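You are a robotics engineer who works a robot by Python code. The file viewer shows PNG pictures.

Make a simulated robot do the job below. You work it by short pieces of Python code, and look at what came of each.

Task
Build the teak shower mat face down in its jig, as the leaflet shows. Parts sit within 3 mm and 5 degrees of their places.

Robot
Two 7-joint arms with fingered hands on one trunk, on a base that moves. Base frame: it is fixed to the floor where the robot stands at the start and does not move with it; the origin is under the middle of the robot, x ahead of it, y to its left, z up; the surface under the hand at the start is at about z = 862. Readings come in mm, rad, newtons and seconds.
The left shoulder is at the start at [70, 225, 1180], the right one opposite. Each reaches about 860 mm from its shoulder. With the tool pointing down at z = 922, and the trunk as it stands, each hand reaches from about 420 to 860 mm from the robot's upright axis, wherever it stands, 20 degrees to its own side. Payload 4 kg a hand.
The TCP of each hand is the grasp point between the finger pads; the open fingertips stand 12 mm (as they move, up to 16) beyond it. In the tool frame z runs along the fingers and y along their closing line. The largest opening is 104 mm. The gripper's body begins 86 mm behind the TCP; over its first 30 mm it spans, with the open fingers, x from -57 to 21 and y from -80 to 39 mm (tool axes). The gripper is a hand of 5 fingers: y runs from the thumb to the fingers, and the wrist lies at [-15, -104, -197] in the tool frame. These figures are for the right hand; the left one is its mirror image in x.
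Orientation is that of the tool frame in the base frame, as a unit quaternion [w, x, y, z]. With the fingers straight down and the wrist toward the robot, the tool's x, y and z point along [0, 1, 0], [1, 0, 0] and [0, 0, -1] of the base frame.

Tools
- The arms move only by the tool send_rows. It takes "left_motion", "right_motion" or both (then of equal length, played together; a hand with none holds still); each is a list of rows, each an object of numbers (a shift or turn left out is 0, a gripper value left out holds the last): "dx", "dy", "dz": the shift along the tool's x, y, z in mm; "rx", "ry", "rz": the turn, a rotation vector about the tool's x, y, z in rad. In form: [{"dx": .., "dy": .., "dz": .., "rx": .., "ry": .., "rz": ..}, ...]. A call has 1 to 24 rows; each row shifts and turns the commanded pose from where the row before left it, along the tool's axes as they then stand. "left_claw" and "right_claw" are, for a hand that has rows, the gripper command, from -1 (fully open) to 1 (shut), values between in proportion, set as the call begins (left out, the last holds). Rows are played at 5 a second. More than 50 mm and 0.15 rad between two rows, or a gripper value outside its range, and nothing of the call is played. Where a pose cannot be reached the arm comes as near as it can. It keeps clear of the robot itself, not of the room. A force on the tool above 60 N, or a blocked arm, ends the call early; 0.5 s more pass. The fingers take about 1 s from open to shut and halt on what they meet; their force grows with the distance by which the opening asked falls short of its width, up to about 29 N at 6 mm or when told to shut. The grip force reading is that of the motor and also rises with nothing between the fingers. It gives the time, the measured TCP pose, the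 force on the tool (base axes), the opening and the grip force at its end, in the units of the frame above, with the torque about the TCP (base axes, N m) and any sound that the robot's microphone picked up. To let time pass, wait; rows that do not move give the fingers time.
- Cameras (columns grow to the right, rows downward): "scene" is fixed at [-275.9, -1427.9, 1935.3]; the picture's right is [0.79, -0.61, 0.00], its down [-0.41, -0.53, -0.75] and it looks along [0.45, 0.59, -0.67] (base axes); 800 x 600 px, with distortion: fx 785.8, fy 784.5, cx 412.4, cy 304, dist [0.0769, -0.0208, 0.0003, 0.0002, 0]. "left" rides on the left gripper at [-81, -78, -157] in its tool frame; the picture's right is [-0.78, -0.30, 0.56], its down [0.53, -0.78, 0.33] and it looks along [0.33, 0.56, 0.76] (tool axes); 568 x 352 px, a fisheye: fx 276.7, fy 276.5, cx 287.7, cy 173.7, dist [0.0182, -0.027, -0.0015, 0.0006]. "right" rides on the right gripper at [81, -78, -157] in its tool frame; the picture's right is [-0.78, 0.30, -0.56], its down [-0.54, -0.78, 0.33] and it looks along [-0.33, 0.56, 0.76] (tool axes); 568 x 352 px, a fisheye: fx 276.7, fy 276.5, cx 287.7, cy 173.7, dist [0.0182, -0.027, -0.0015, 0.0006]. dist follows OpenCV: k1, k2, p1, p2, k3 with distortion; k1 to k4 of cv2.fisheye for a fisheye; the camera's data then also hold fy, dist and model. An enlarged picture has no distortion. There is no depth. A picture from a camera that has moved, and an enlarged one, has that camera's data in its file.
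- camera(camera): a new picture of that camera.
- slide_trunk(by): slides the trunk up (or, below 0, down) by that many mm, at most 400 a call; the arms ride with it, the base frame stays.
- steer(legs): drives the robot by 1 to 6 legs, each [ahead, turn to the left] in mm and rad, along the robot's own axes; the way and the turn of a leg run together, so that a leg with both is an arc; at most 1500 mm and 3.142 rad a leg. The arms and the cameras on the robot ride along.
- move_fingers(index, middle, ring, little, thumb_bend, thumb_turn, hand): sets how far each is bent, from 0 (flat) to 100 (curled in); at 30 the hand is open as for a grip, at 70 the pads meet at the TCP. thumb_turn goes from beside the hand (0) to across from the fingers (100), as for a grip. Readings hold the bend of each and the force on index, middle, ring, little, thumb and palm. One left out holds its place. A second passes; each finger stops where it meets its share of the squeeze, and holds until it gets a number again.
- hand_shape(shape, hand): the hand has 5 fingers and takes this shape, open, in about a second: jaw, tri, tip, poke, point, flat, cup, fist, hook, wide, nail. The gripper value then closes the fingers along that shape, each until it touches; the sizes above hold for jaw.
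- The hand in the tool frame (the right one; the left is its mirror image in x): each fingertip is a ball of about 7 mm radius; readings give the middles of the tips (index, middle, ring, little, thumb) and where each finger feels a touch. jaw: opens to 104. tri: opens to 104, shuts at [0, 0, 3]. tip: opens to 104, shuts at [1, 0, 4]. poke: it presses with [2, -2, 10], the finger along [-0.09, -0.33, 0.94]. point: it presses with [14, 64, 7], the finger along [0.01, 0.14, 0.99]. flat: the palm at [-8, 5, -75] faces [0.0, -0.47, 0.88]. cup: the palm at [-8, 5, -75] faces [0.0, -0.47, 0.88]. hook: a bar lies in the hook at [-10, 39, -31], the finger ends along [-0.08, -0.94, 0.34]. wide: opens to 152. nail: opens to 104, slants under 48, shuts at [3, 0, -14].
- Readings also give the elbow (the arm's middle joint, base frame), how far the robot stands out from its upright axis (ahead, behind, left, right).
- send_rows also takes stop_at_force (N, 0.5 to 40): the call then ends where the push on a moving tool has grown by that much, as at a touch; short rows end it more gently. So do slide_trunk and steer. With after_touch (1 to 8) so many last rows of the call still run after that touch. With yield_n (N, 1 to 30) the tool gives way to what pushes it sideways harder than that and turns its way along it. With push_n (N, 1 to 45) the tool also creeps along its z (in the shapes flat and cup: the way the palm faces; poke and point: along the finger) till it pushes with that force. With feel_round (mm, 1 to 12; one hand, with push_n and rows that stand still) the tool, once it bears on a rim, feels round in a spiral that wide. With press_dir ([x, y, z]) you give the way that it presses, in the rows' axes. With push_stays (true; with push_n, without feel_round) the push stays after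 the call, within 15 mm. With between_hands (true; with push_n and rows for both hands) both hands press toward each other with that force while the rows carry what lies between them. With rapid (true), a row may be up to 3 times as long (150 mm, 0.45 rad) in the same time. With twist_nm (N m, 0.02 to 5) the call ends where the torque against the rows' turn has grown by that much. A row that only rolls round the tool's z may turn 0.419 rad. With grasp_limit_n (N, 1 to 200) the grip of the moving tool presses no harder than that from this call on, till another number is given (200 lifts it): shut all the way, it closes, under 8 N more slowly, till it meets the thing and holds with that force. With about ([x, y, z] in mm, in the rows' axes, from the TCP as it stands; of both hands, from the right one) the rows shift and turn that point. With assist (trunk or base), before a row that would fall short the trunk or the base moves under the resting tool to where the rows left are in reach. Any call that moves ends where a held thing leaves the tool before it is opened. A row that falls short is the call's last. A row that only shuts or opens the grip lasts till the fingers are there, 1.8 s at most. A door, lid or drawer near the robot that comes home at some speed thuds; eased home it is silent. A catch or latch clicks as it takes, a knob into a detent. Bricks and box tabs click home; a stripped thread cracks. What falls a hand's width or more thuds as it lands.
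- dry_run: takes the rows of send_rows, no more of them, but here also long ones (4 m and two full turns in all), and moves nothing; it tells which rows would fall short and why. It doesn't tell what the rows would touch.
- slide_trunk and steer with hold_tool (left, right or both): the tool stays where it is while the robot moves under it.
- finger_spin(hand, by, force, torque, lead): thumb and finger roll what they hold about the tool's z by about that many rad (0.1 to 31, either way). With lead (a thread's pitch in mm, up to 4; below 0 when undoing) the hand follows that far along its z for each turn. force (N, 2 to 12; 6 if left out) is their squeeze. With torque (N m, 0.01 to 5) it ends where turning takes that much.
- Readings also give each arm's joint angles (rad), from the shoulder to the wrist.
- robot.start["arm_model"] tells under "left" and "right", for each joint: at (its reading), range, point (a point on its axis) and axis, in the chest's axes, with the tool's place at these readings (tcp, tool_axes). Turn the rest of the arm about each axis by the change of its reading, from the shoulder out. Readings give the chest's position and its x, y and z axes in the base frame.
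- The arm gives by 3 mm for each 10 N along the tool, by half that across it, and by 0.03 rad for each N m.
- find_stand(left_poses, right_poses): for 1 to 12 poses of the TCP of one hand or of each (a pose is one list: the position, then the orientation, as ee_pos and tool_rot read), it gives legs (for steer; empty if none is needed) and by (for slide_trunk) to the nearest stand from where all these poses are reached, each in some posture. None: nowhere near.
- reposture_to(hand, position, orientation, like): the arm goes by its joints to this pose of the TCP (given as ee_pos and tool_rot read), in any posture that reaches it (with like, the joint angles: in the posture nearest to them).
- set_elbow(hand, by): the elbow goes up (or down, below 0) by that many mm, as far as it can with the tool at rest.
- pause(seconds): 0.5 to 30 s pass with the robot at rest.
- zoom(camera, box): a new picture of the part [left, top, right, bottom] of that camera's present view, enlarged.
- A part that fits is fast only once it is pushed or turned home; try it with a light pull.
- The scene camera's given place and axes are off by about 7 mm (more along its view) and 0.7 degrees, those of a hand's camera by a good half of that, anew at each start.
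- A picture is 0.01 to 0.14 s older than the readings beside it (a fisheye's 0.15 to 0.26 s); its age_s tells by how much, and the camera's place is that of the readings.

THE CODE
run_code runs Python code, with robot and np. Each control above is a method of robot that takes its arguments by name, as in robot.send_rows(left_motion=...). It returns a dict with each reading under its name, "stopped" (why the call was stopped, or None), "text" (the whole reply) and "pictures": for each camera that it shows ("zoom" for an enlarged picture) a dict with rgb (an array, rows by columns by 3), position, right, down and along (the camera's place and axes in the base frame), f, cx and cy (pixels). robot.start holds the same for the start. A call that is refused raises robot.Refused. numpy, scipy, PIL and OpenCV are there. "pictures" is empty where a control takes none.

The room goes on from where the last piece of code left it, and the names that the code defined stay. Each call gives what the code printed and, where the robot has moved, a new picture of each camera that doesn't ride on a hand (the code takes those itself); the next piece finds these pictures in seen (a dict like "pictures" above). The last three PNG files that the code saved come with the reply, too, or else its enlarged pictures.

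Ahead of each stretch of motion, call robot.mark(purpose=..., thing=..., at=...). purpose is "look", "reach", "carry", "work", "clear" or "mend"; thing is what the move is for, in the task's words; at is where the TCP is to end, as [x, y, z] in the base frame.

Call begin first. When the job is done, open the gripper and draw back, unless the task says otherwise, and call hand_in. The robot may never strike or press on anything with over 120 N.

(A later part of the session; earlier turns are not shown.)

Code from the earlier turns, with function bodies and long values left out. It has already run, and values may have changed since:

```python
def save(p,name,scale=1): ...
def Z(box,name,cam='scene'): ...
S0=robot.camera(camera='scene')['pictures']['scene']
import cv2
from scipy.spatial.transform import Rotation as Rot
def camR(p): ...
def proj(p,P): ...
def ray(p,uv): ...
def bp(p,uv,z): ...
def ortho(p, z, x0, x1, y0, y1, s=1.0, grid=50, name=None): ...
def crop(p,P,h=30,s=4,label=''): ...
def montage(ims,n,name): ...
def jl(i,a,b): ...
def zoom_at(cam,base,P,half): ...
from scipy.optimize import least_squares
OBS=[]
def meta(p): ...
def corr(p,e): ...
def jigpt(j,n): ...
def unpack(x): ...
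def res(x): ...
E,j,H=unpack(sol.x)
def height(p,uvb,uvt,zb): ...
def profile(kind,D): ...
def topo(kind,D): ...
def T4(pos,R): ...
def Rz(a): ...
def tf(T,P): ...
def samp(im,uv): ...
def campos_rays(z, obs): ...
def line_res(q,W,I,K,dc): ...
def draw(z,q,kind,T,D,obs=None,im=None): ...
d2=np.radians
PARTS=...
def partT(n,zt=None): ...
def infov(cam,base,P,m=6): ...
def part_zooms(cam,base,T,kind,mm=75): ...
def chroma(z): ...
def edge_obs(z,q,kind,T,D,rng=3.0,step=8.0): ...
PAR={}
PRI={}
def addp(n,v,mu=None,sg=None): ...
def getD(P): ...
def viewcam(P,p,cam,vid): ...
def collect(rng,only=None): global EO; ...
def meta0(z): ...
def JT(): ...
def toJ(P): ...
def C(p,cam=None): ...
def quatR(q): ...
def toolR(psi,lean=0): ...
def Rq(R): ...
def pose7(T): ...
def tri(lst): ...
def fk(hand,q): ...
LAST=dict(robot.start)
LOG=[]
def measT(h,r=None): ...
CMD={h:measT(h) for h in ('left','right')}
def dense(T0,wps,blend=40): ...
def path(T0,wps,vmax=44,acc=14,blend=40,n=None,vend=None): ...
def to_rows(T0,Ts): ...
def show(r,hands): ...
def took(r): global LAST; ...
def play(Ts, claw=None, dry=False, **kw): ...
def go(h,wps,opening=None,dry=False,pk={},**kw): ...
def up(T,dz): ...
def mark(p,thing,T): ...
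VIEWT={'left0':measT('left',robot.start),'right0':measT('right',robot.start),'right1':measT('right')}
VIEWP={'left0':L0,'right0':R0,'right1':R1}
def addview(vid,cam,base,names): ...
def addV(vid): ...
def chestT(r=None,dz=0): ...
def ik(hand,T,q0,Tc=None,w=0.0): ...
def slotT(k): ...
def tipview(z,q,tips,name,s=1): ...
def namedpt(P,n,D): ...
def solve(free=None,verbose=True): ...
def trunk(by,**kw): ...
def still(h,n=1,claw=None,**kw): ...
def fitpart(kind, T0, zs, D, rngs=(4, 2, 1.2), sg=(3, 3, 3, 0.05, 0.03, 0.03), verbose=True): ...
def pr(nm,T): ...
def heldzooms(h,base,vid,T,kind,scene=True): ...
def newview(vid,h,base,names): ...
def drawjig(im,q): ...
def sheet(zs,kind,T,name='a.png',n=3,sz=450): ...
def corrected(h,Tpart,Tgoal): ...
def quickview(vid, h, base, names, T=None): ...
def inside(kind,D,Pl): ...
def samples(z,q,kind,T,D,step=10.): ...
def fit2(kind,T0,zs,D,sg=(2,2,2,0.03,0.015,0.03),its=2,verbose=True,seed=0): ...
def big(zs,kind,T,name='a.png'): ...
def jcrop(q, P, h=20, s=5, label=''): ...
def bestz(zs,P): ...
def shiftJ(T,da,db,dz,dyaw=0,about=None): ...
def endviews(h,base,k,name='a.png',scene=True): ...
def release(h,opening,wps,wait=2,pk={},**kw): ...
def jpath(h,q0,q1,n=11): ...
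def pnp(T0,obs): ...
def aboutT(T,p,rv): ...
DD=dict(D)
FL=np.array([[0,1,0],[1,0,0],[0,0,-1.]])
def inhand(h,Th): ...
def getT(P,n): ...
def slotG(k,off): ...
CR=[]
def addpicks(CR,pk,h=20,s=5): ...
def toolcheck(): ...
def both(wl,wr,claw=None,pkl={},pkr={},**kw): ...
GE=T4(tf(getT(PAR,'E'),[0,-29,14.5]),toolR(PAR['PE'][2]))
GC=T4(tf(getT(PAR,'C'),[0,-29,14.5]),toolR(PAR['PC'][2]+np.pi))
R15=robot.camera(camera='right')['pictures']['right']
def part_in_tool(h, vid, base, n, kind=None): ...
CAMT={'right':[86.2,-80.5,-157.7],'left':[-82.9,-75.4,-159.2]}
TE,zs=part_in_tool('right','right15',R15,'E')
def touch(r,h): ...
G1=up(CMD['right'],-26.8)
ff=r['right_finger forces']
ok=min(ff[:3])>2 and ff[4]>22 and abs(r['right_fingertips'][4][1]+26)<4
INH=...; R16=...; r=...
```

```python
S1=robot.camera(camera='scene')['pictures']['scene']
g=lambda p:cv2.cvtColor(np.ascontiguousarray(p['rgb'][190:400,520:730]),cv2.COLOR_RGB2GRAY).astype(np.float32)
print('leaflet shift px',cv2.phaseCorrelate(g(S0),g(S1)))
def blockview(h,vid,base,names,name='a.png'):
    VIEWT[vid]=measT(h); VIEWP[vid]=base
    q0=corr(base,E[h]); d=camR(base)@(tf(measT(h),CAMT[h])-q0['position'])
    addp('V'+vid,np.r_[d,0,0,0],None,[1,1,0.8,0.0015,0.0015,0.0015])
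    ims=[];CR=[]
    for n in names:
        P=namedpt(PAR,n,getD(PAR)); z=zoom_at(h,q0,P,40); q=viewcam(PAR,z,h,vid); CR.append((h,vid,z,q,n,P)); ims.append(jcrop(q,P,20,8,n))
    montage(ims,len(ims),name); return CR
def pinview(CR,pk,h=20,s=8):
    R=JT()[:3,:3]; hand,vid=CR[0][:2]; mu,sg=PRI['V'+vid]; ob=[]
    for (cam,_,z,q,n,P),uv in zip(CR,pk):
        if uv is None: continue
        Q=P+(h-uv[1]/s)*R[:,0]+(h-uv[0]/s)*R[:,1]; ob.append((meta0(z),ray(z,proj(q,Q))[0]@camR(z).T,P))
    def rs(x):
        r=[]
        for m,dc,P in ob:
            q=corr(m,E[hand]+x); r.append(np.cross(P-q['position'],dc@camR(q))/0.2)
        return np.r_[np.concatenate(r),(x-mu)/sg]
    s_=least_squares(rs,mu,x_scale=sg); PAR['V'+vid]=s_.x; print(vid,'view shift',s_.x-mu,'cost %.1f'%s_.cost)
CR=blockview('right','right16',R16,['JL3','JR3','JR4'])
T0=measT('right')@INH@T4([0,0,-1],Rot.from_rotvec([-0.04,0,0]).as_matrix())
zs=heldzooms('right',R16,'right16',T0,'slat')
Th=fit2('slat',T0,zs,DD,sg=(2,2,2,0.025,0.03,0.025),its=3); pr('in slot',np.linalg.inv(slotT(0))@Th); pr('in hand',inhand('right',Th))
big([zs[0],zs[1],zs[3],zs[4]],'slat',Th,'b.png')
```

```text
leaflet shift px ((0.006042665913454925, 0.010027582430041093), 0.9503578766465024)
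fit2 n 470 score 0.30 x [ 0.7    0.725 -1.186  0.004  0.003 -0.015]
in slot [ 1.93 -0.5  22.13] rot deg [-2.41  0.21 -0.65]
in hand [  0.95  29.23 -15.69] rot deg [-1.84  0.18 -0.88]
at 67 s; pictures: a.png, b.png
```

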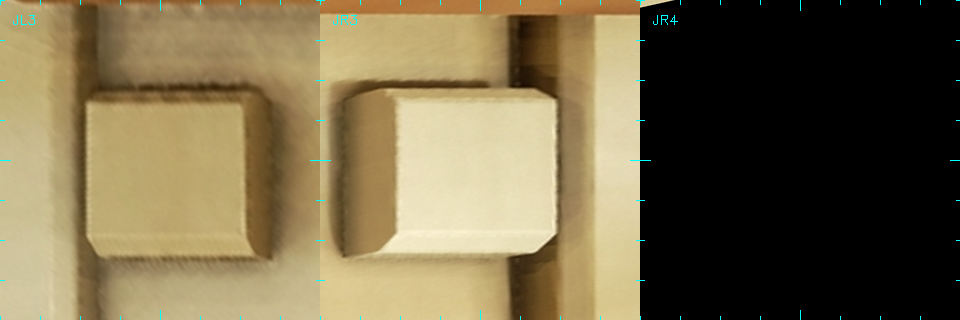

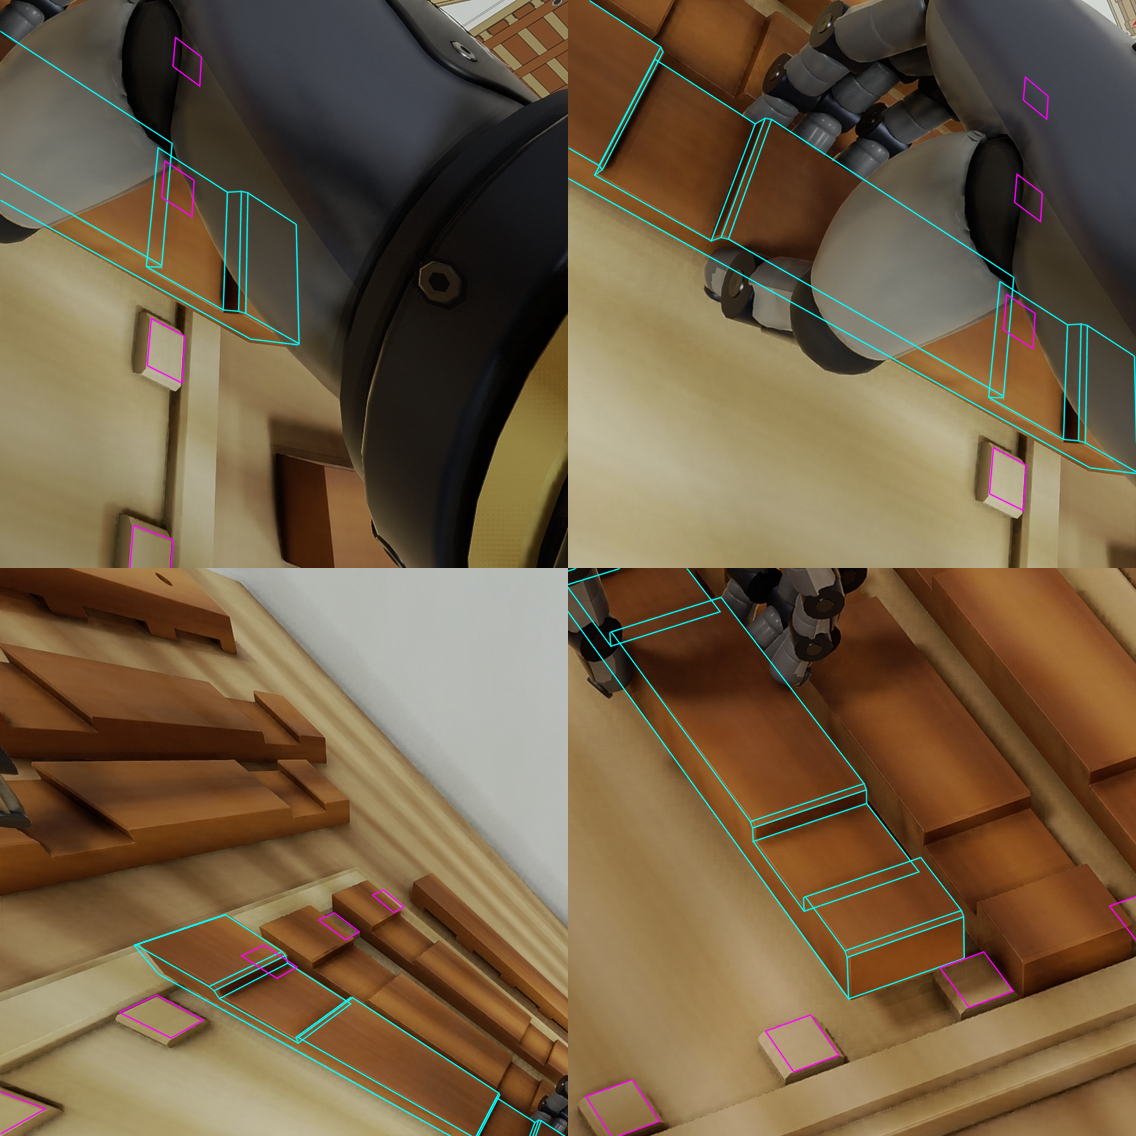

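```python
def refit(h,vid,zs,kind,T,Tgoal):
    zs=[(z,viewcam(PAR,z,h,vid) if z['cam']==h else q) for z,q in zs]
    T=fit2(kind,T,zs,DD,sg=(1.2,1.2,1.2,0.01,0.02,0.01)); pr('off goal',np.linalg.inv(Tgoal)@T); return T,zs
def seat(h,Th,Tgoal,h0=11,extra=3,force=5):
    T1=corrected(h,Th,up(Tgoal,h0)); Ts=path(CMD[h],[T1],n=3)+[up(T1,-d) for d in np.linspace(0,h0+extra,5)[1:]]
    zexp=measT(h)[2,3]+T1[2,3]-CMD[h][2,3]-h0
    r=play({h:Ts},stop_at_force=force); print('above expected seat by %.1f'%(r[h+'_ee_pos'][2]-zexp),touch(r,h)); return r
pinview(CR,[(166,168),(157,165),None])
Th,zs=refit('right','right16',zs,'slat',Th,slotT(0))
r=seat('right',Th,slotT(0))
R17=robot.camera(camera='right')['pictures']['right']
endviews('right',R17,0)
```

```text
right16 view shift [ 0.295 -0.806 -0.195  0.    -0.    -0.001] cost 0.6
fit2 n 472 score 0.30 x [ 0.581  0.167  0.25   0.003 -0.005 -0.006]
off goal [ 2.52 -0.33 22.37] rot deg [-2.26 -0.08 -1.02]
right t 68.5 pos [380.9, -416.1, 883.1] J [  0.1 -28.5  21.6] off [ 2.4 -0.   8.5] [-0.006 -0.005  0.003] F [0.8, -1.0, -0.4] M [-0.07, -0.01, 0.03] open 29.7 grip 28.9 ff [15.0, 8.7, 4.2, 1.0, 27.4, 0.0]
STOPPED: stopped in row 7 (right hand): the force on the tool changed by as much as was asked; the commanded pose now lies on the row's line, as far along as the tool got
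  >> ["right joints allow a turn about the tool's z of: [0.349, -4.189]", "stopped in row 7 (right hand): the force on the tool changed by as much as was asked; the commanded pose now lies on the row's line, as far along as the tool got"]
above expected seat by 7.0 ['right_touch: [[7.5, 20.4, 3.8], [-10.4, 20.3, 3.8], [-27.2, 20.0, -0.1], [-42.9, 20.0, -6.4], [-0.6, -19.6, 1.6]]']
at 69 s; pictures: scene, a.png
```

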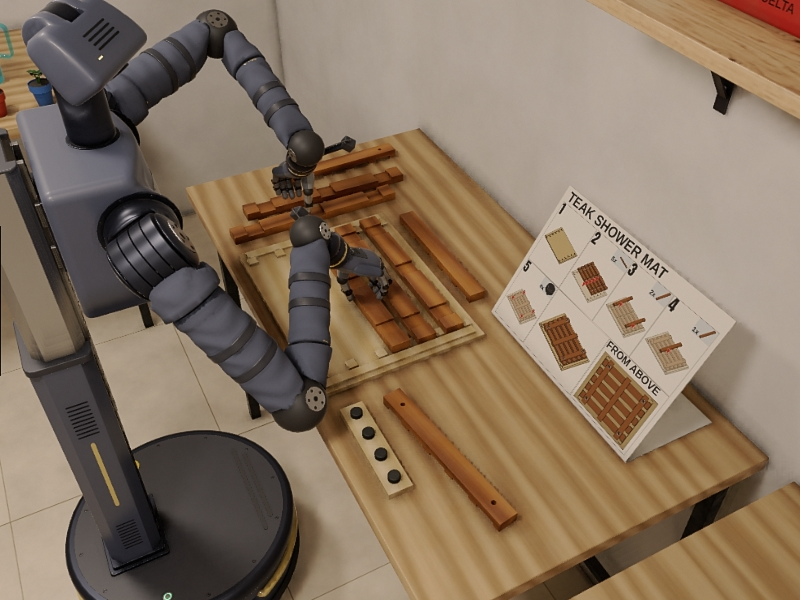

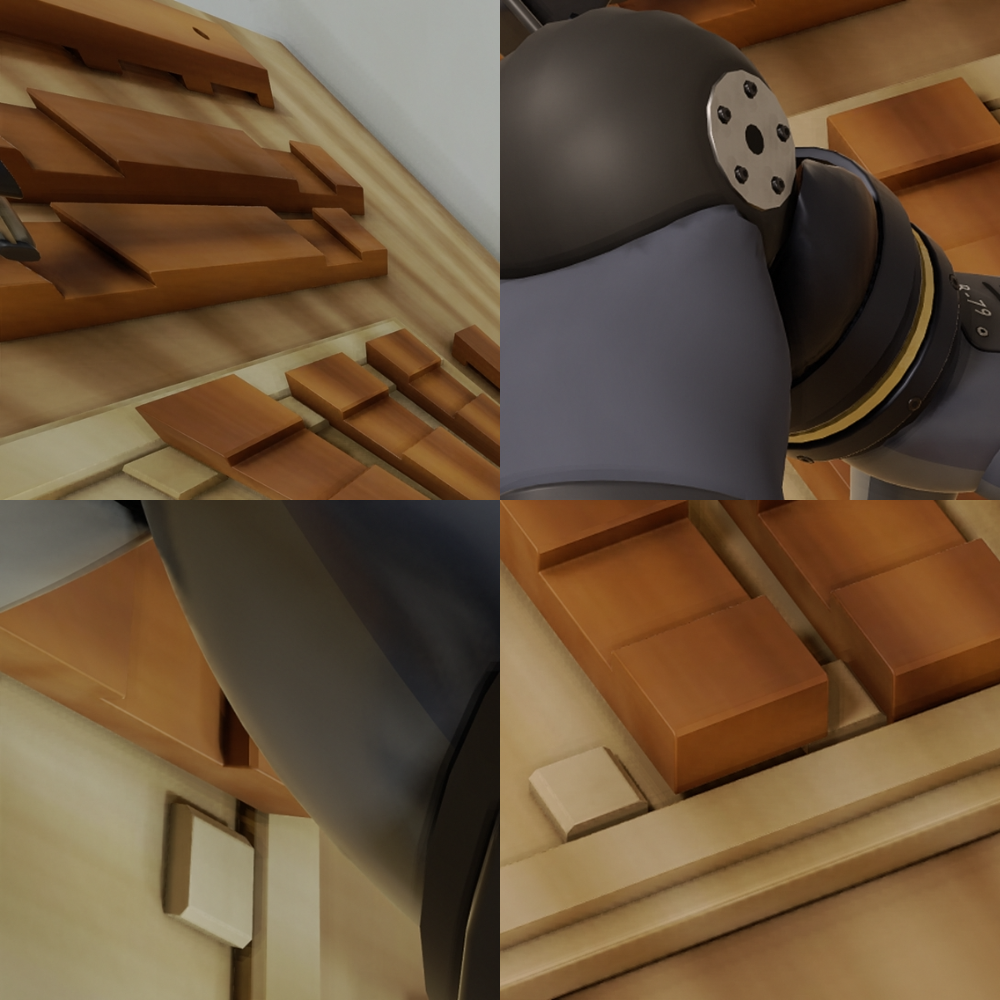

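```python
CR=blockview('right','right17',R17,['JL3','JR3'])
T0=measT('right')@np.linalg.inv(VIEWT['right16'])@Th
zs=heldzooms('right',R17,'right17',T0,'slat')
Th=fit2('slat',T0,zs,DD,sg=(1.5,1.5,1.5,0.015,0.02,0.015),its=2); pr('in slot',np.linalg.inv(slotT(0))@Th); pr('in hand',inhand('right',Th))
def notchcrops(h,vid,base,T,name='b.png'):
    ims=[]
    for l in (150,0,-150):
        P=tf(T,[0,l,DD['sH']-DD['sD']]); z=zoom_at(h,corr(base,E[h]),P,55); ims.append(jcrop(viewcam(PAR,z,h,vid),P,32,5,'notch %d'%l))
    montage(ims,3,name)
notchcrops('right','right17',R17,Th)
```

```text
fit2 n 464 score 0.33 x [-1.363 -0.632 -0.049  0.006  0.019  0.023]
in slot [-0.26  0.72  7.  ] rot deg [0.41 0.7  1.28]
in hand [  0.16  28.79 -15.48] rot deg [-1.31  0.98  0.07]
at 69 s; pictures: a.png, b.png
```

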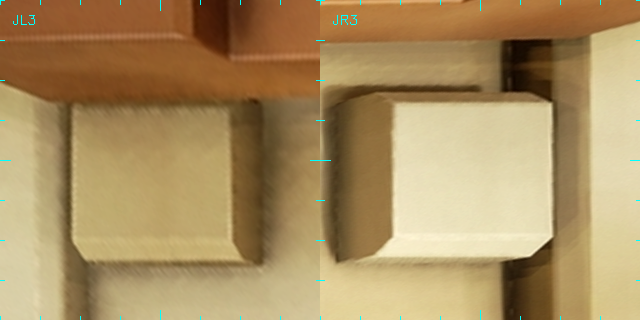

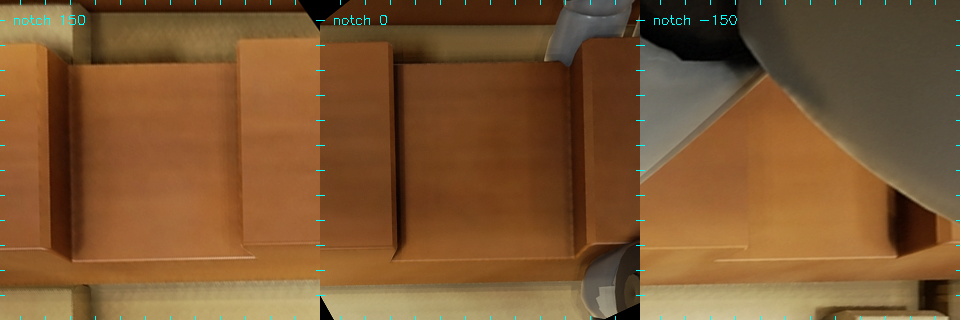

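```python
T1=shiftJ(CMD['right'],-0.7,0.7,0.5,d2(-1.28),about=Th[:3,3])
z0=LAST['right_ee_pos'][2]
r=play({'right':[T1,T1]+[up(T1,-d) for d in (2.5,5,8,10.5)]},stop_at_force=6); print('sank',z0-r['right_ee_pos'][2],touch(r,'right'))
R18=robot.camera(camera='right')['pictures']['right']
endviews('right',R18,0)
```

```text
right t 70.1 pos [379.8, -415.3, 882.0] J [ -1.1 -27.9  20.5] off [ 0.1 -0.1  8.9] [ 0.004  0.001 -0.002] F [-0.8, -0.2, 1.2] M [-0.08, -0.07, 0.05] open 29.7 grip 28.7 ff [15.2, 9.7, 3.7, 1.1, 26.7, 0.1]
STOPPED: stopped in row 5 (right hand): the force on the tool changed by as much as was asked; the commanded pose now lies on the row's line, as far along as the tool got
  >> ["right joints allow a turn about the tool's z of: [0.349, -4.363]", "stopped in row 5 (right hand): the force on the tool changed by as much as was asked; the commanded pose now lies on the row's line, as far along as the tool got"]
sank 1.1000000000000227 ['right_touch: [[6.6, 19.7, 3.8], [-9.5, 20.1, 3.3], [-26.4, 20.1, 1.0], [-42.2, 20.4, -6.4], [0.0, -20.1, 2.7]]']
at 70 s; pictures: scene, a.png
```

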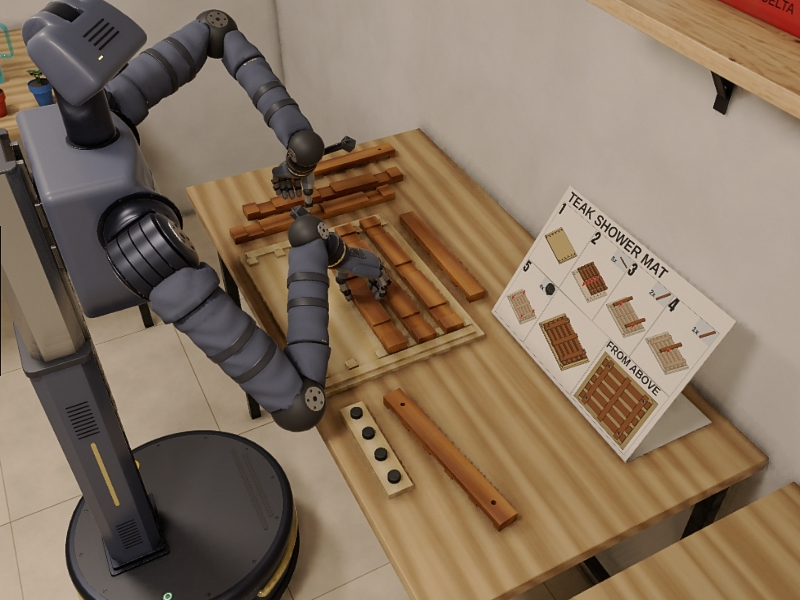

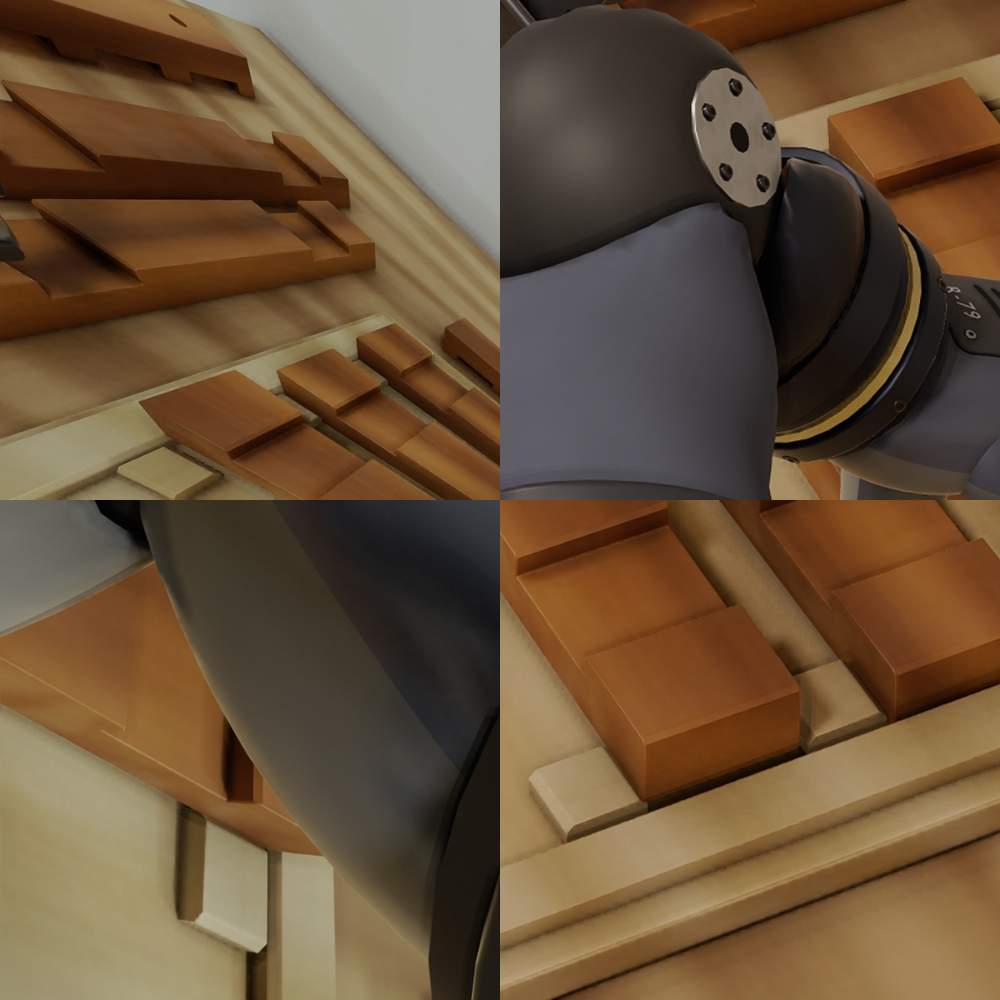

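```python
CR=blockview('right','right18',R18,['JL3','JR3'])
T0=up(slotT(0),6)@T4([0,0,0],Rz(d2(-0.7)))
zs=heldzooms('right',R18,'right18',T0,'slat')
Th=fit2('slat',T0,zs,DD,sg=(1.5,1.5,1.5,0.015,0.02,0.015),its=2); pr('in slot',np.linalg.inv(slotT(0))@Th); pr('in hand',inhand('right',Th))
notchcrops('right','right18',R18,Th)
for v in ('right16','right17','right18'): pr(v,np.linalg.inv(JT())@T4(VIEWT[v][:3,3],VIEWT[v][:3,:3]@FL))
```

```text
fit2 n 461 score 0.34 x [-0.669  1.237  0.447  0.004  0.     0.002]
in slot [-0.65  1.25  6.45] rot deg [ 0.26  0.   -0.59]
in hand [  0.31  28.65 -15.05] rot deg [-1.71  0.15 -0.41]
right16 [  1.1  -29.57  38.11] rot deg [-0.57  0.03  0.23]
right17 [  0.11 -28.52  21.61] rot deg [ 1.73 -0.26  1.2 ]
right18 [ -1.1  -27.91  20.51] rot deg [ 1.96 -0.16 -0.18]
at 70 s; pictures: a.png, b.png
```

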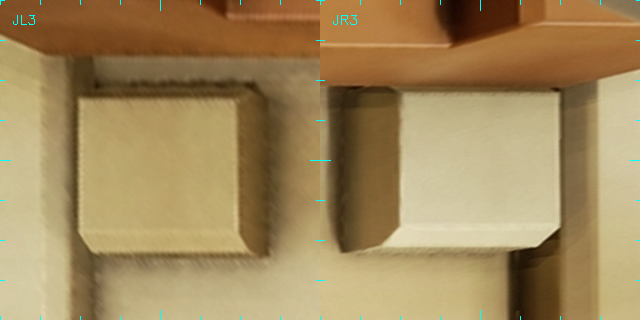

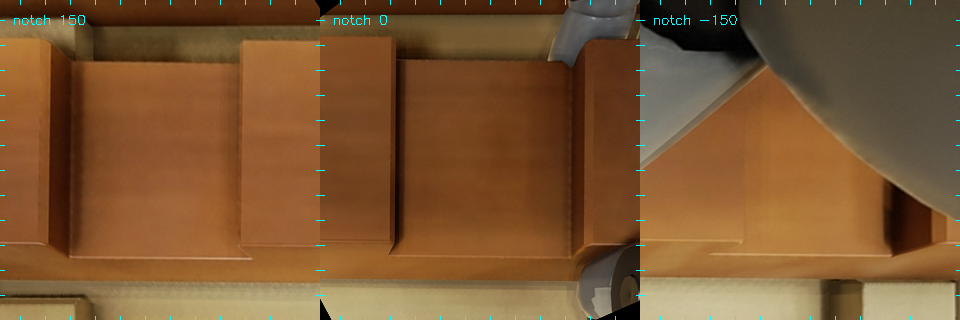

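```python
T1=shiftJ(CMD['right'],0.3,-1.0,3.0,d2(0.62),about=Th[:3,3])
r=play({'right':[T1,T1]})
R19=robot.camera(camera='right')['pictures']['right']
def measure_slat(h,vid,base,k,T0,blocks):
    CR=blockview(h,vid,base,blocks)
    zs=heldzooms(h,base,vid,T0,'slat')
    T=fit2('slat',T0,zs,DD,sg=(1.5,1.5,1.5,0.015,0.02,0.015),its=2); pr('in slot',np.linalg.inv(slotT(k))@T); pr('in hand',inhand(h,T))
    notchcrops(h,vid,base,T); return CR,zs,T
CR,zs,Th=measure_slat('right','right19',R19,0,up(slotT(0),8.5),['JL3','JR3'])
```

```text
right t 71.5 pos [377.4, -416.4, 884.7] J [ -3.3 -29.4  23.2] off [-2.8 -0.  -0.3] [ 0.003  0.005 -0.002] F [0.1, -0.9, -1.4] M [-0.04, 0.02, -0.02] open 29.7 grip 29.1 ff [15.5, 7.7, 3.5, 0.9, 26.4, 0.0]
  >> ["right joints allow a turn about the tool's z of: [0.349, -4.363]"]
fit2 n 464 score 0.30 x [-2.538 -0.223  0.575  0.01   0.015  0.   ]
in slot [-2.54 -0.22  9.08] rot deg [0.56 0.88 0.03]
in hand [  0.95  28.62 -15.19] rot deg [-1.54  0.71 -0.29]
at 72 s; pictures: scene, a.png, b.png
```

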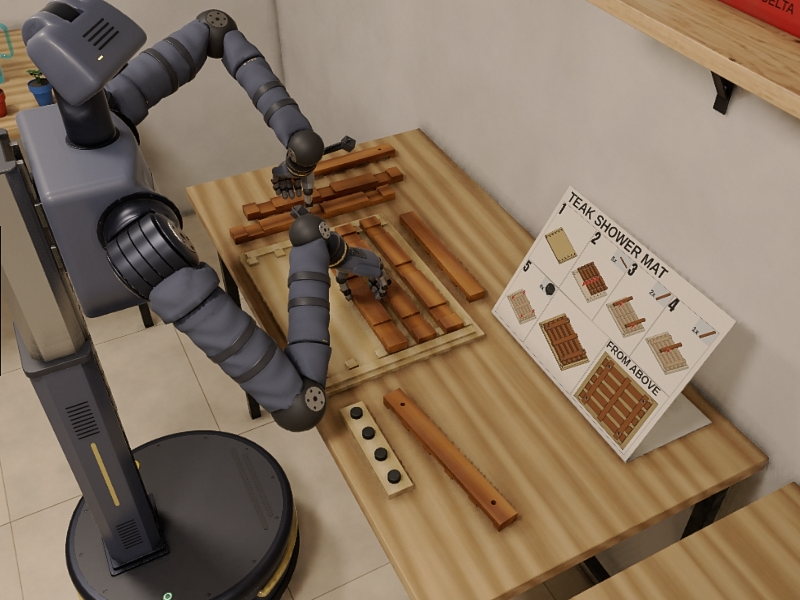

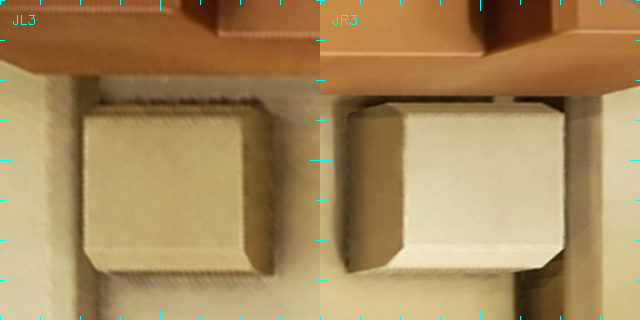

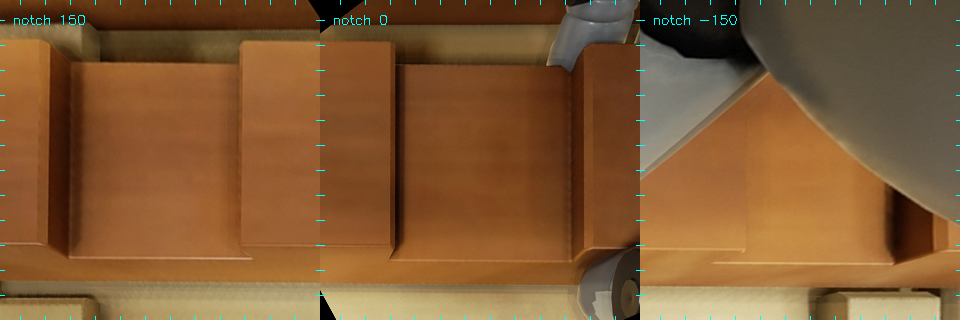

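```python
def play(Ts,claw=None,dry=False,**kw):
    a={h+'_motion':to_rows(CMD[h],T) for h,T in Ts.items()}
    if dry: print(robot.dry_run(**a)['text']); return
    for h,c in (claw or {}).items(): a[h+'_claw']=float(c)
    r=robot.send_rows(**a,**kw); took(r)
    for h,T in Ts.items():
        if r['stopped']:
            u,pos,sl=dense(CMD[h],T,blend=0.01); k=np.linalg.norm(pos-np.array(r[h+'_ee_pos']),axis=1).argmin(); CMD[h]=T4(pos[k],sl(u[k]).as_matrix())
        else: CMD[h]=T[-1].copy()
    show(r,Ts); return r
T1=shiftJ(CMD['right'],0.4,0,-1.5,d2(0.1),about=Th[:3,3]); z0=CMD['right'][2,3]
r=play({'right':[T1]+[up(T1,-d) for d in (3,6,9,11)]},stop_at_force=6); print('sank',z0-r['right_ee_pos'][2],touch(r,'right'))
R20=robot.camera(camera='right')['pictures']['right']
endviews('right',R20,0)
```

```text
right t 72.8 pos [378.5, -416.7, 882.3] J [ -2.2 -29.5  20.8] off [-2.2 -0.2  0. ] [-0.004  0.002 -0.003] F [-1.0, -0.2, -1.5] M [-0.07, 0.03, 0.04] open 29.6 grip 29.0 ff [15.2, 9.1, 3.6, 0.9, 26.8, 0.0]
STOPPED: stopped in row 4 (right hand): the force on the tool changed by as much as was asked; the commanded pose now lies on the row's line, as far along as the tool got
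  >> ["right joints allow a turn about the tool's z of: [0.349, -4.363]", "stopped in row 4 (right hand): the force on the tool changed by as much as was asked; the commanded pose now lies on the row's line, as far along as the tool got"]
sank 2.7000000000000455 ['right_touch: [[7.5, 20.0, 4.5], [-10.0, 20.0, 4.5], [-27.2, 20.3, 0.6], [-42.8, 18.7, -6.4], [-0.5, -19.7, 3.3]]']
at 73 s; pictures: scene, a.png
```

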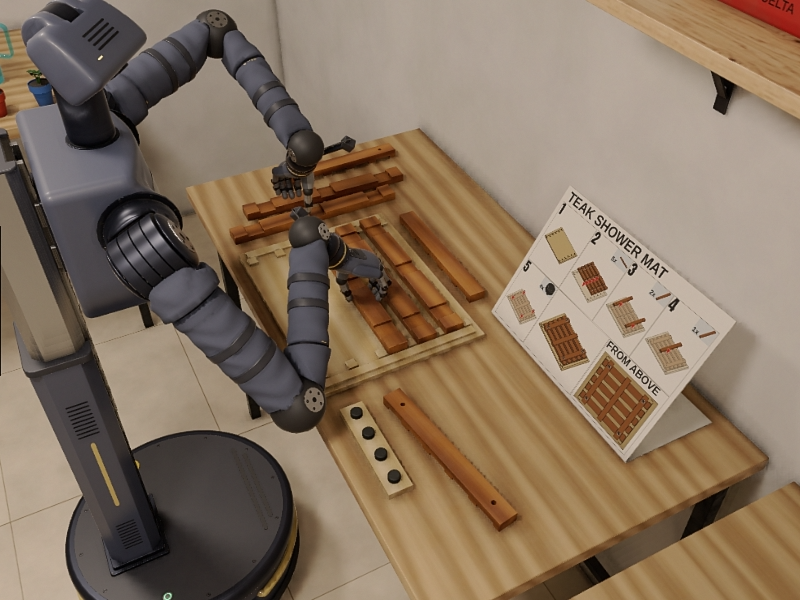

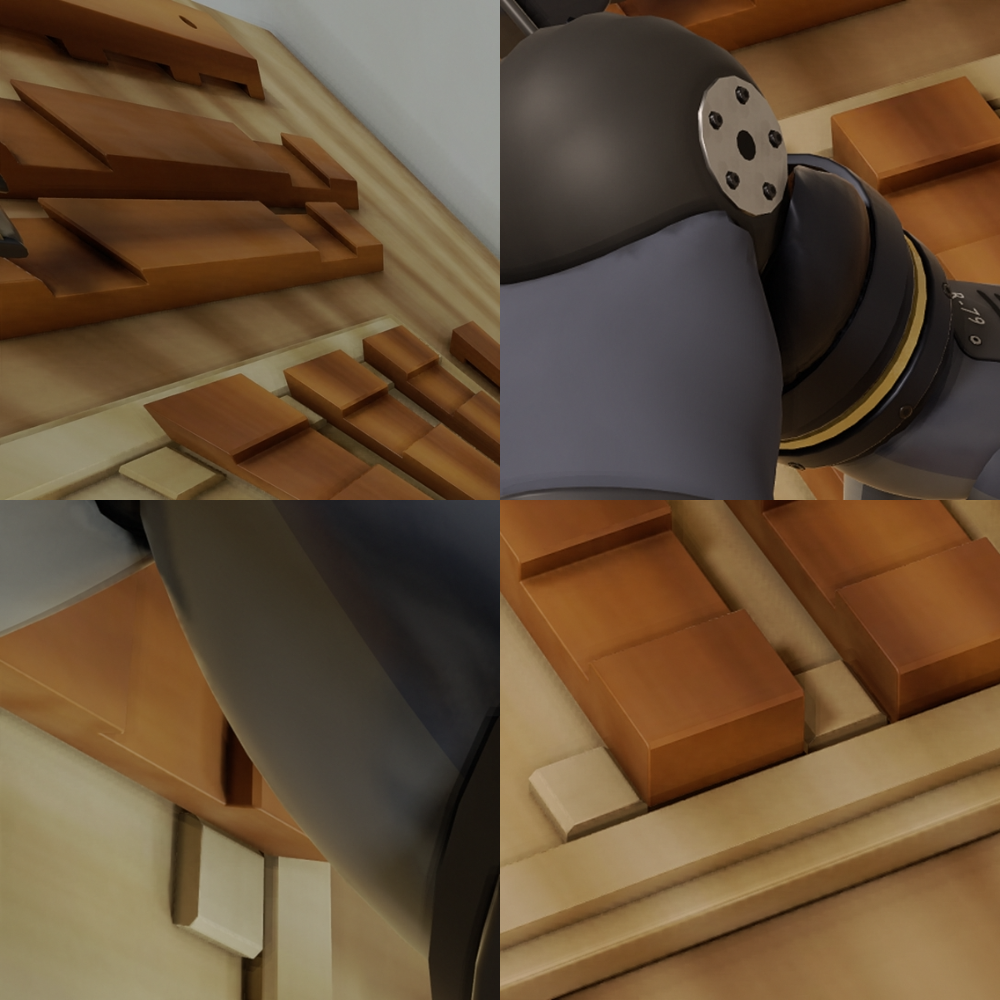

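```python
P=tf(measT('right'),[-15,35,-5])
z1=zoom_at('scene',S0,P,30); save(z1,'a.png')
z2=zoom_at('right',R20,P,45); save(z2,'b.png')
L3=robot.camera(camera='left')['pictures']['left']; save(L3,'c.png',2)
for l in LOG[-4:]: print(l['right_finger forces'],l['right_contact_force'],l['right_bend'])
```

```text
[15.0, 8.7, 4.2, 1.0, 27.4, 0.0] [0.8, -1.0, -0.4] [57.0, 57.0, 57.0, 62.0, 56.0, 100.0]
[15.2, 9.7, 3.7, 1.1, 26.7, 0.1] [-0.8, -0.2, 1.2] [57.0, 57.0, 57.0, 62.0, 56.0, 100.0]
[15.5, 7.7, 3.5, 0.9, 26.4, 0.0] [0.1, -0.9, -1.4] [57.0, 57.0, 57.0, 62.0, 56.0, 100.0]
[15.2, 9.1, 3.6, 0.9, 26.8, 0.0] [-1.0, -0.2, -1.5] [57.0, 57.0, 57.0, 62.0, 56.0, 100.0]
at 73 s; pictures: a.png, b.png, c.png
```

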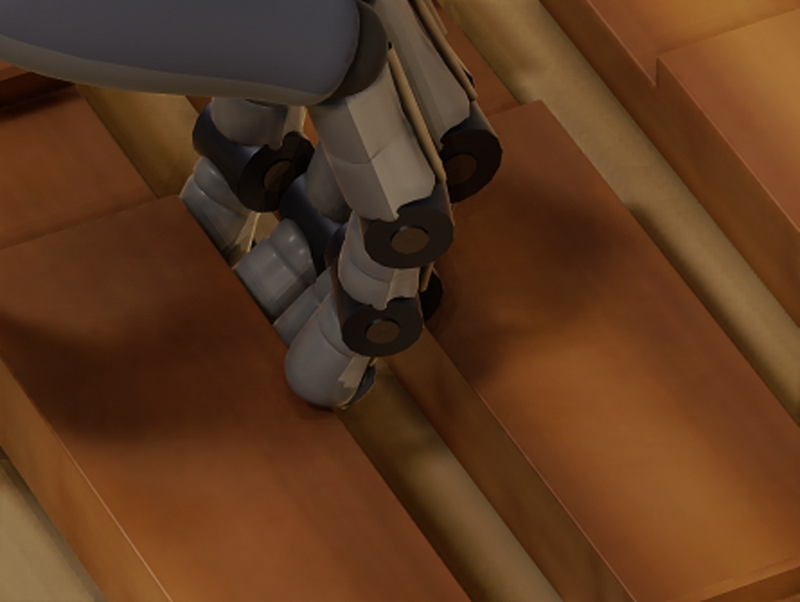

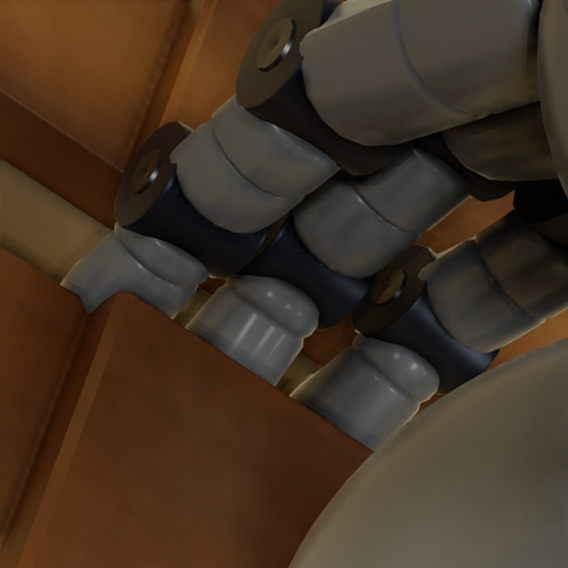

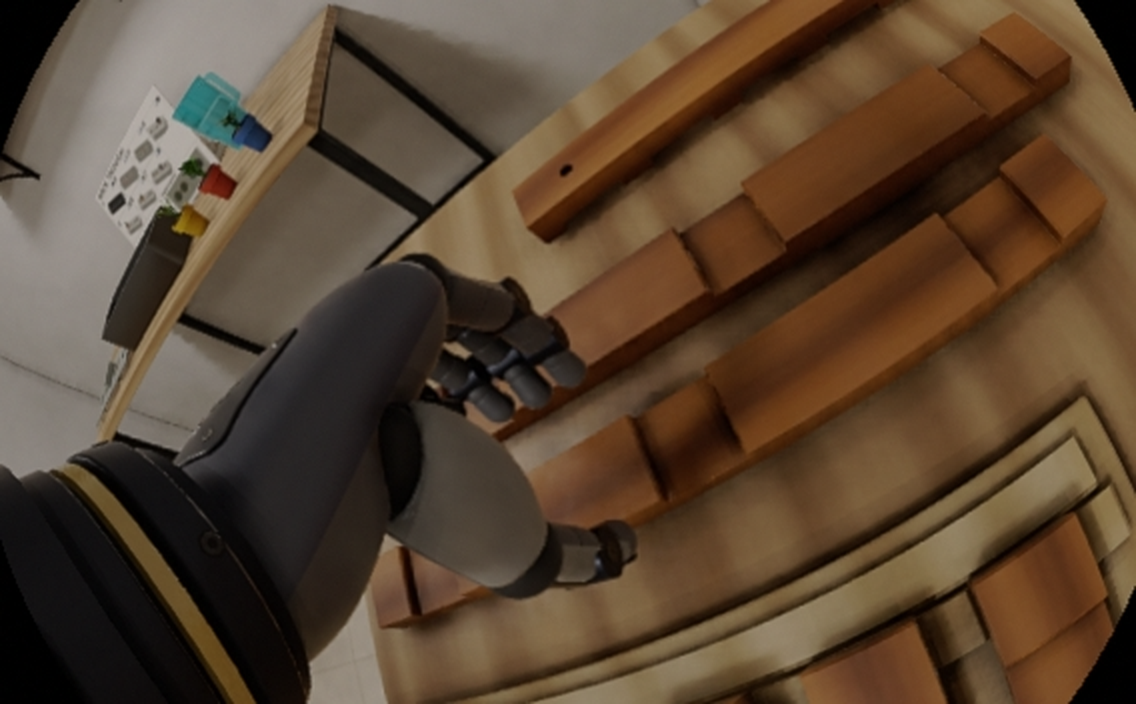

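```python
CR,zs,Th=measure_slat('right','right20',R20,0,up(slotT(0),5.5),['JL3','JR3'])
```

```text
fit2 n 461 score 0.34 x [-1.509  0.075  0.56   0.007  0.004 -0.004]
in slot [-1.51  0.08  6.06] rot deg [ 0.38  0.21 -0.22]
in hand [  0.82  29.12 -15.63] rot deg [-1.34  0.3  -0.61]
at 73 s; pictures: a.png, b.png
```

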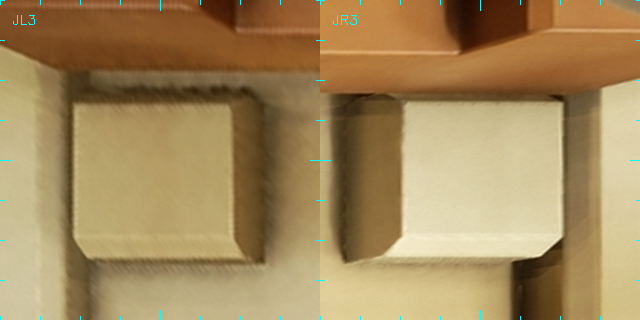

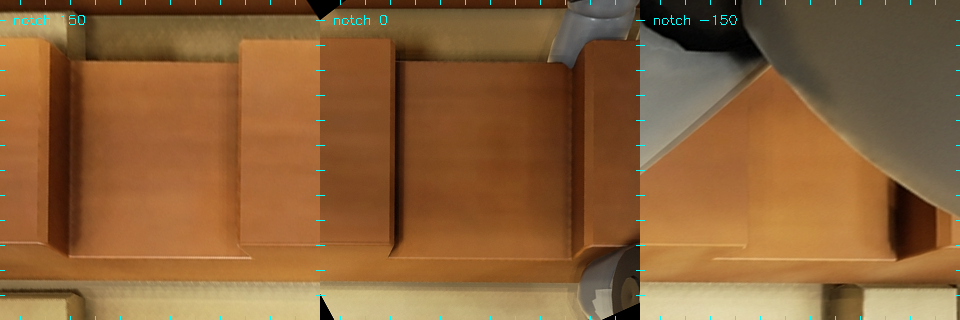

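```python
r=still('right',3,claw=1-44/52); print(r['right_fingertips'],touch(r,'right'))
R21=robot.camera(camera='right')['pictures']['right']
endviews('right',R21,0)
```

```text
right t 74.5 pos [377.5, -417.2, 883.5] J [ -3.1 -30.2  22. ] off [-3.2 -0.7  1.2] [-0.002 -0.002 -0.003] F [-3.4, 1.2, 1.8] M [0.0, -0.08, -0.01] open 44.8 grip 0.1 ff [0.0, 3.7, 0.1, 0.0, 0.0, 0.0]
  >> ["right joints allow a turn about the tool's z of: [0.349, -4.363]"]
[[6.7, 28.5, 4.3], [-11.3, 30.4, 2.5], [-27.3, 28.9, -0.2], [-43.3, 30.5, -12.3], [0.0, -29.5, 2.0]] ['right_touch: [-, [-10.9, 44.0, 2.2], -, -, -]']
at 74 s; pictures: scene, a.png
```

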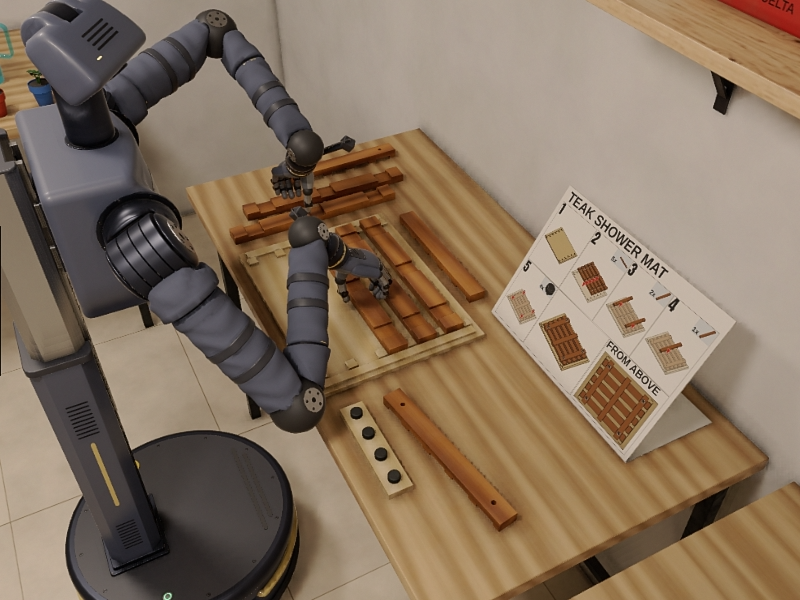

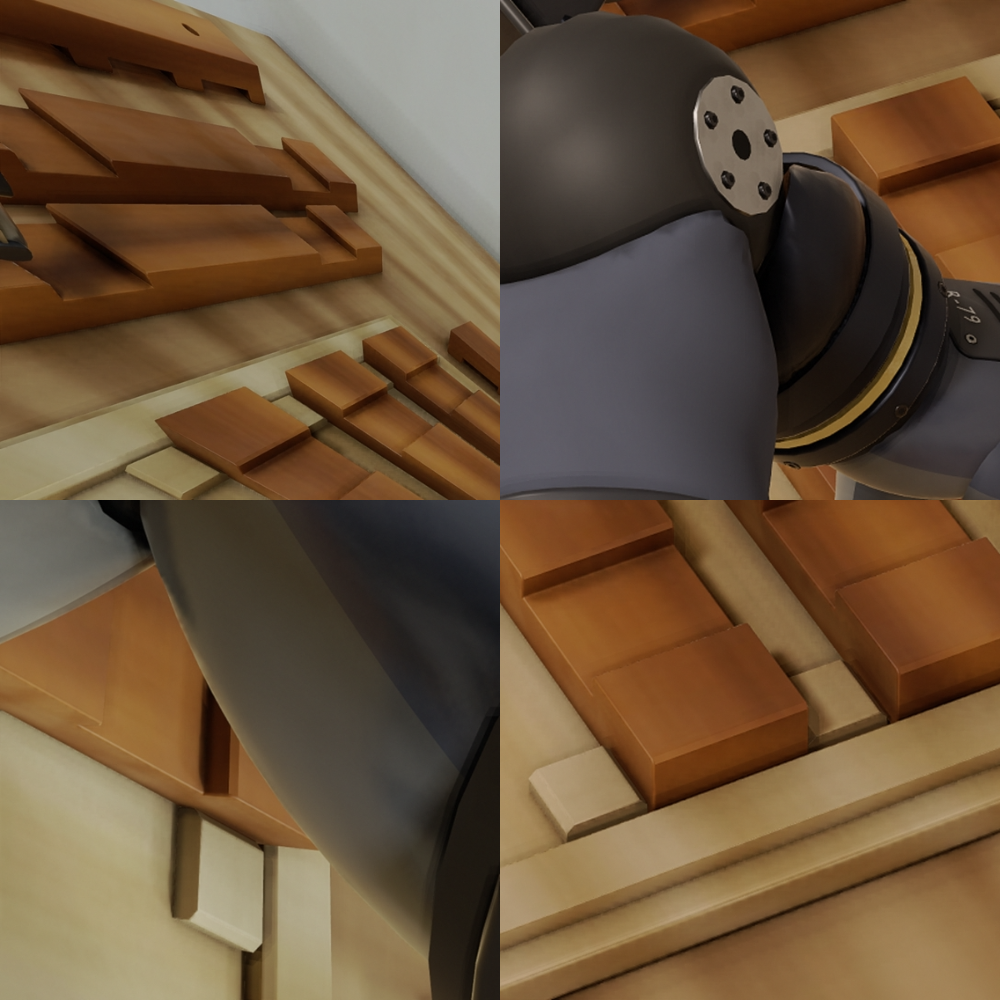

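```python
L4=robot.camera(camera='left')['pictures']['left']
TC,zs=part_in_tool('left','left4',L4,'C'); pr('C in hand',inhand('left',TC)); sheet(zs,'slat',TC,'b.png',n=4,sz=350)
TD,zs=part_in_tool('left','left4',L4,'D'); pr('D in hand',inhand('left',TD))
print(LAST['left_fingertips'])
GR2=T4(tf(getT(PAR,'R2'),[0,0,16.5]),toolR(PAR['PR2'][2]))
PR2=T4(tf(JT(),[0,-150,24]),toolR(PAR['jig'][2]+np.pi/2))
play({'right':[up(CMD['right'],55),up(GR2,70),up(GR2,30),GR2,up(GR2,70),up(PR2,50),PR2]},dry=True); print(LAST['right_elbow'],LAST['right_joint angles'])
```

```text
fit2 n 211 score 0.47 x [-2.152 -1.77  -0.081  0.003 -0.001 -0.   ]
C in hand [  1.19 -28.99 -55.  ] rot deg [  -0.1    -0.1  -179.89]
fit2 n 240 score 0.48 x [-2.109 -1.679 -0.12   0.002  0.     0.002]
D in hand [ 69.41 -83.77 -55.16] rot deg [  0.    -0.02 178.56]
[[-6.3, 33.9, 3.5], [11.2, 33.5, 3.9], [27.8, 34.9, -0.4], [42.1, 36.8, -12.1], [-0.2, -34.7, 2.2]]
every row is in reach
right fingertips at the last pose, as now bent (base frame): [[358.0, -507.0, 881.0], [375.0, -509.0, 882.0], [391.0, -512.0, 885.0], [407.0, -513.0, 897.0], [354.0, -566.0, 882.0]]
[102.4, -640.9, 941.2] [0.469, 0.511, -0.794, 2.243, 0.237, -1.707, 0.942]
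at 74 s; pictures: scene, b.png
```

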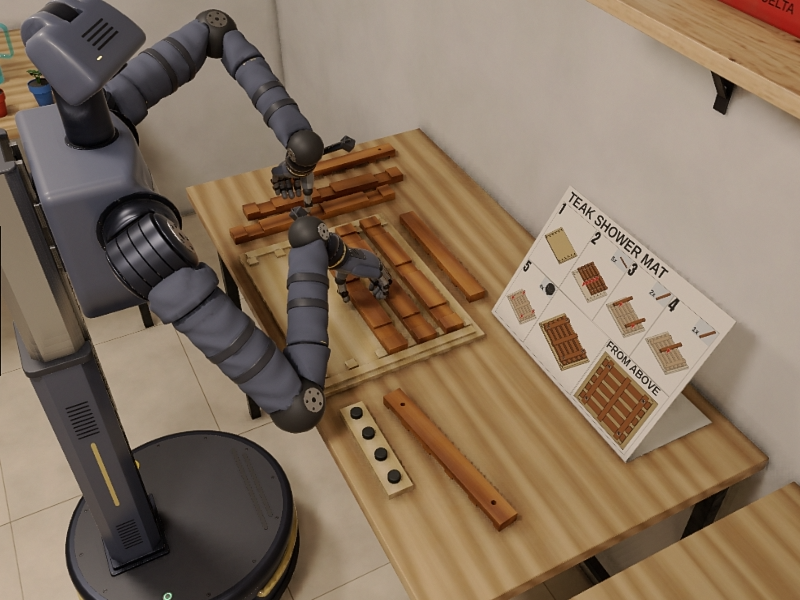

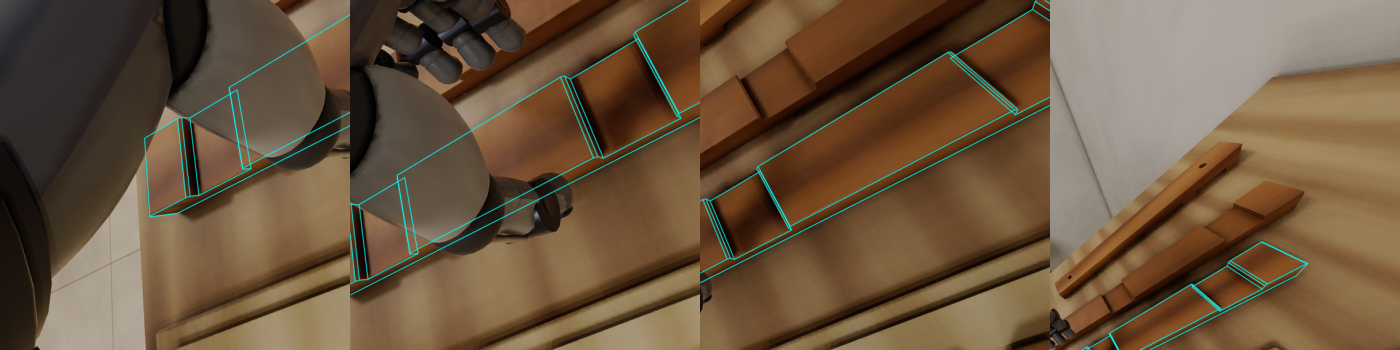

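```python
mark('clear','slat',up(CMD['right'],85))
r=trunk(85,hold_tool='left'); show(r,['left']); print(r['right_elbow'],r['left_elbow'])
GC=up(CMD['left'],-38.7); GC=shiftJ(GC,0,-0.6,0)
mark('reach','slat',GC)
r=both([GC],[shiftJ(GR2,10,40,75),up(GR2,32)],claw={'left':51,'right':54}); print(r['right_elbow'],r['left_fingertips'])
L5=robot.camera(camera='left')['pictures']['left']
TC,zs=part_in_tool('left','left5',L5,'C'); pr('C in hand',inhand('left',TC)); save(L5,'a.png',2)
```

```text
right t 76.5 pos [379.3, -416.9, 967.3] J [ -1.3 -29.6 105.8] off [-1.4 -0.4  0. ] [ 0.     0.003 -0.003] F [0.4, -0.1, -0.3] M [0.02, 0.0, 0.01] open 43.7 grip 0.1 ff [0.1, 0.1, 0.1, 0.0, 0.0, 0.1]
chest [-46.7, -235.3, 1281.8]
left t 76.5 pos [439.3, -92.9, 903.6] J [  4.5 299.9  42.1] off [-1.   1.3 -0.3] [-0.    -0.002 -0.002] F [0.2, -0.5, 0.2] M [0.0, 0.03, 0.01] open 53.7 grip 0.0 ff [0.0, 0.0, 0.1, 0.0, 0.0, 0.1]
[97.7, -641.3, 1022.1] [382.9, 56.9, 1284.4]
left t 79.7 pos [439.7, -95.0, 865.1] J [  5.3 297.9   3.6] off [-0.5 -0.2 -0.1] [ 0.002 -0.    -0.002] F [1.0, -0.9, 1.0] M [0.06, 0.0, 0.03] open 50.7 grip 0.1 ff [0.1, 0.9, 0.1, 0.0, 0.0, 0.0]
right t 79.7 pos [272.4, -822.3, 897.5] J [ -40.1 -447.    36. ] off [-1.3 -0.  -0.4] [ 0.     0.003 -0.004] F [0.1, -0.8, 0.5] M [-0.02, 0.03, -0.02] open 53.7 grip 0.1 ff [0.1, 0.1, 0.0, 0.0, 0.1, 0.0]
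  >> ["left joints allow a turn about the tool's z of: [1.396, -3.491]", "right joints allow a turn about the tool's z of: [0.0, -1.047]"]
[-1.6, -791.7, 1352.2] [[-6.3, 33.7, 3.7], [11.0, 32.5, 3.8], [27.5, 33.3, 0.3], [41.8, 35.4, -11.9], [-0.1, -33.4, 3.0]]
fit2 n 224 score 0.46 x [-1.456 -0.991 -0.106  0.001 -0.    -0.   ]
C in hand [  2.36 -28.44 -15.77] rot deg [  -0.21   -0.09 -179.88]
at 80 s; pictures: scene, a.png
```

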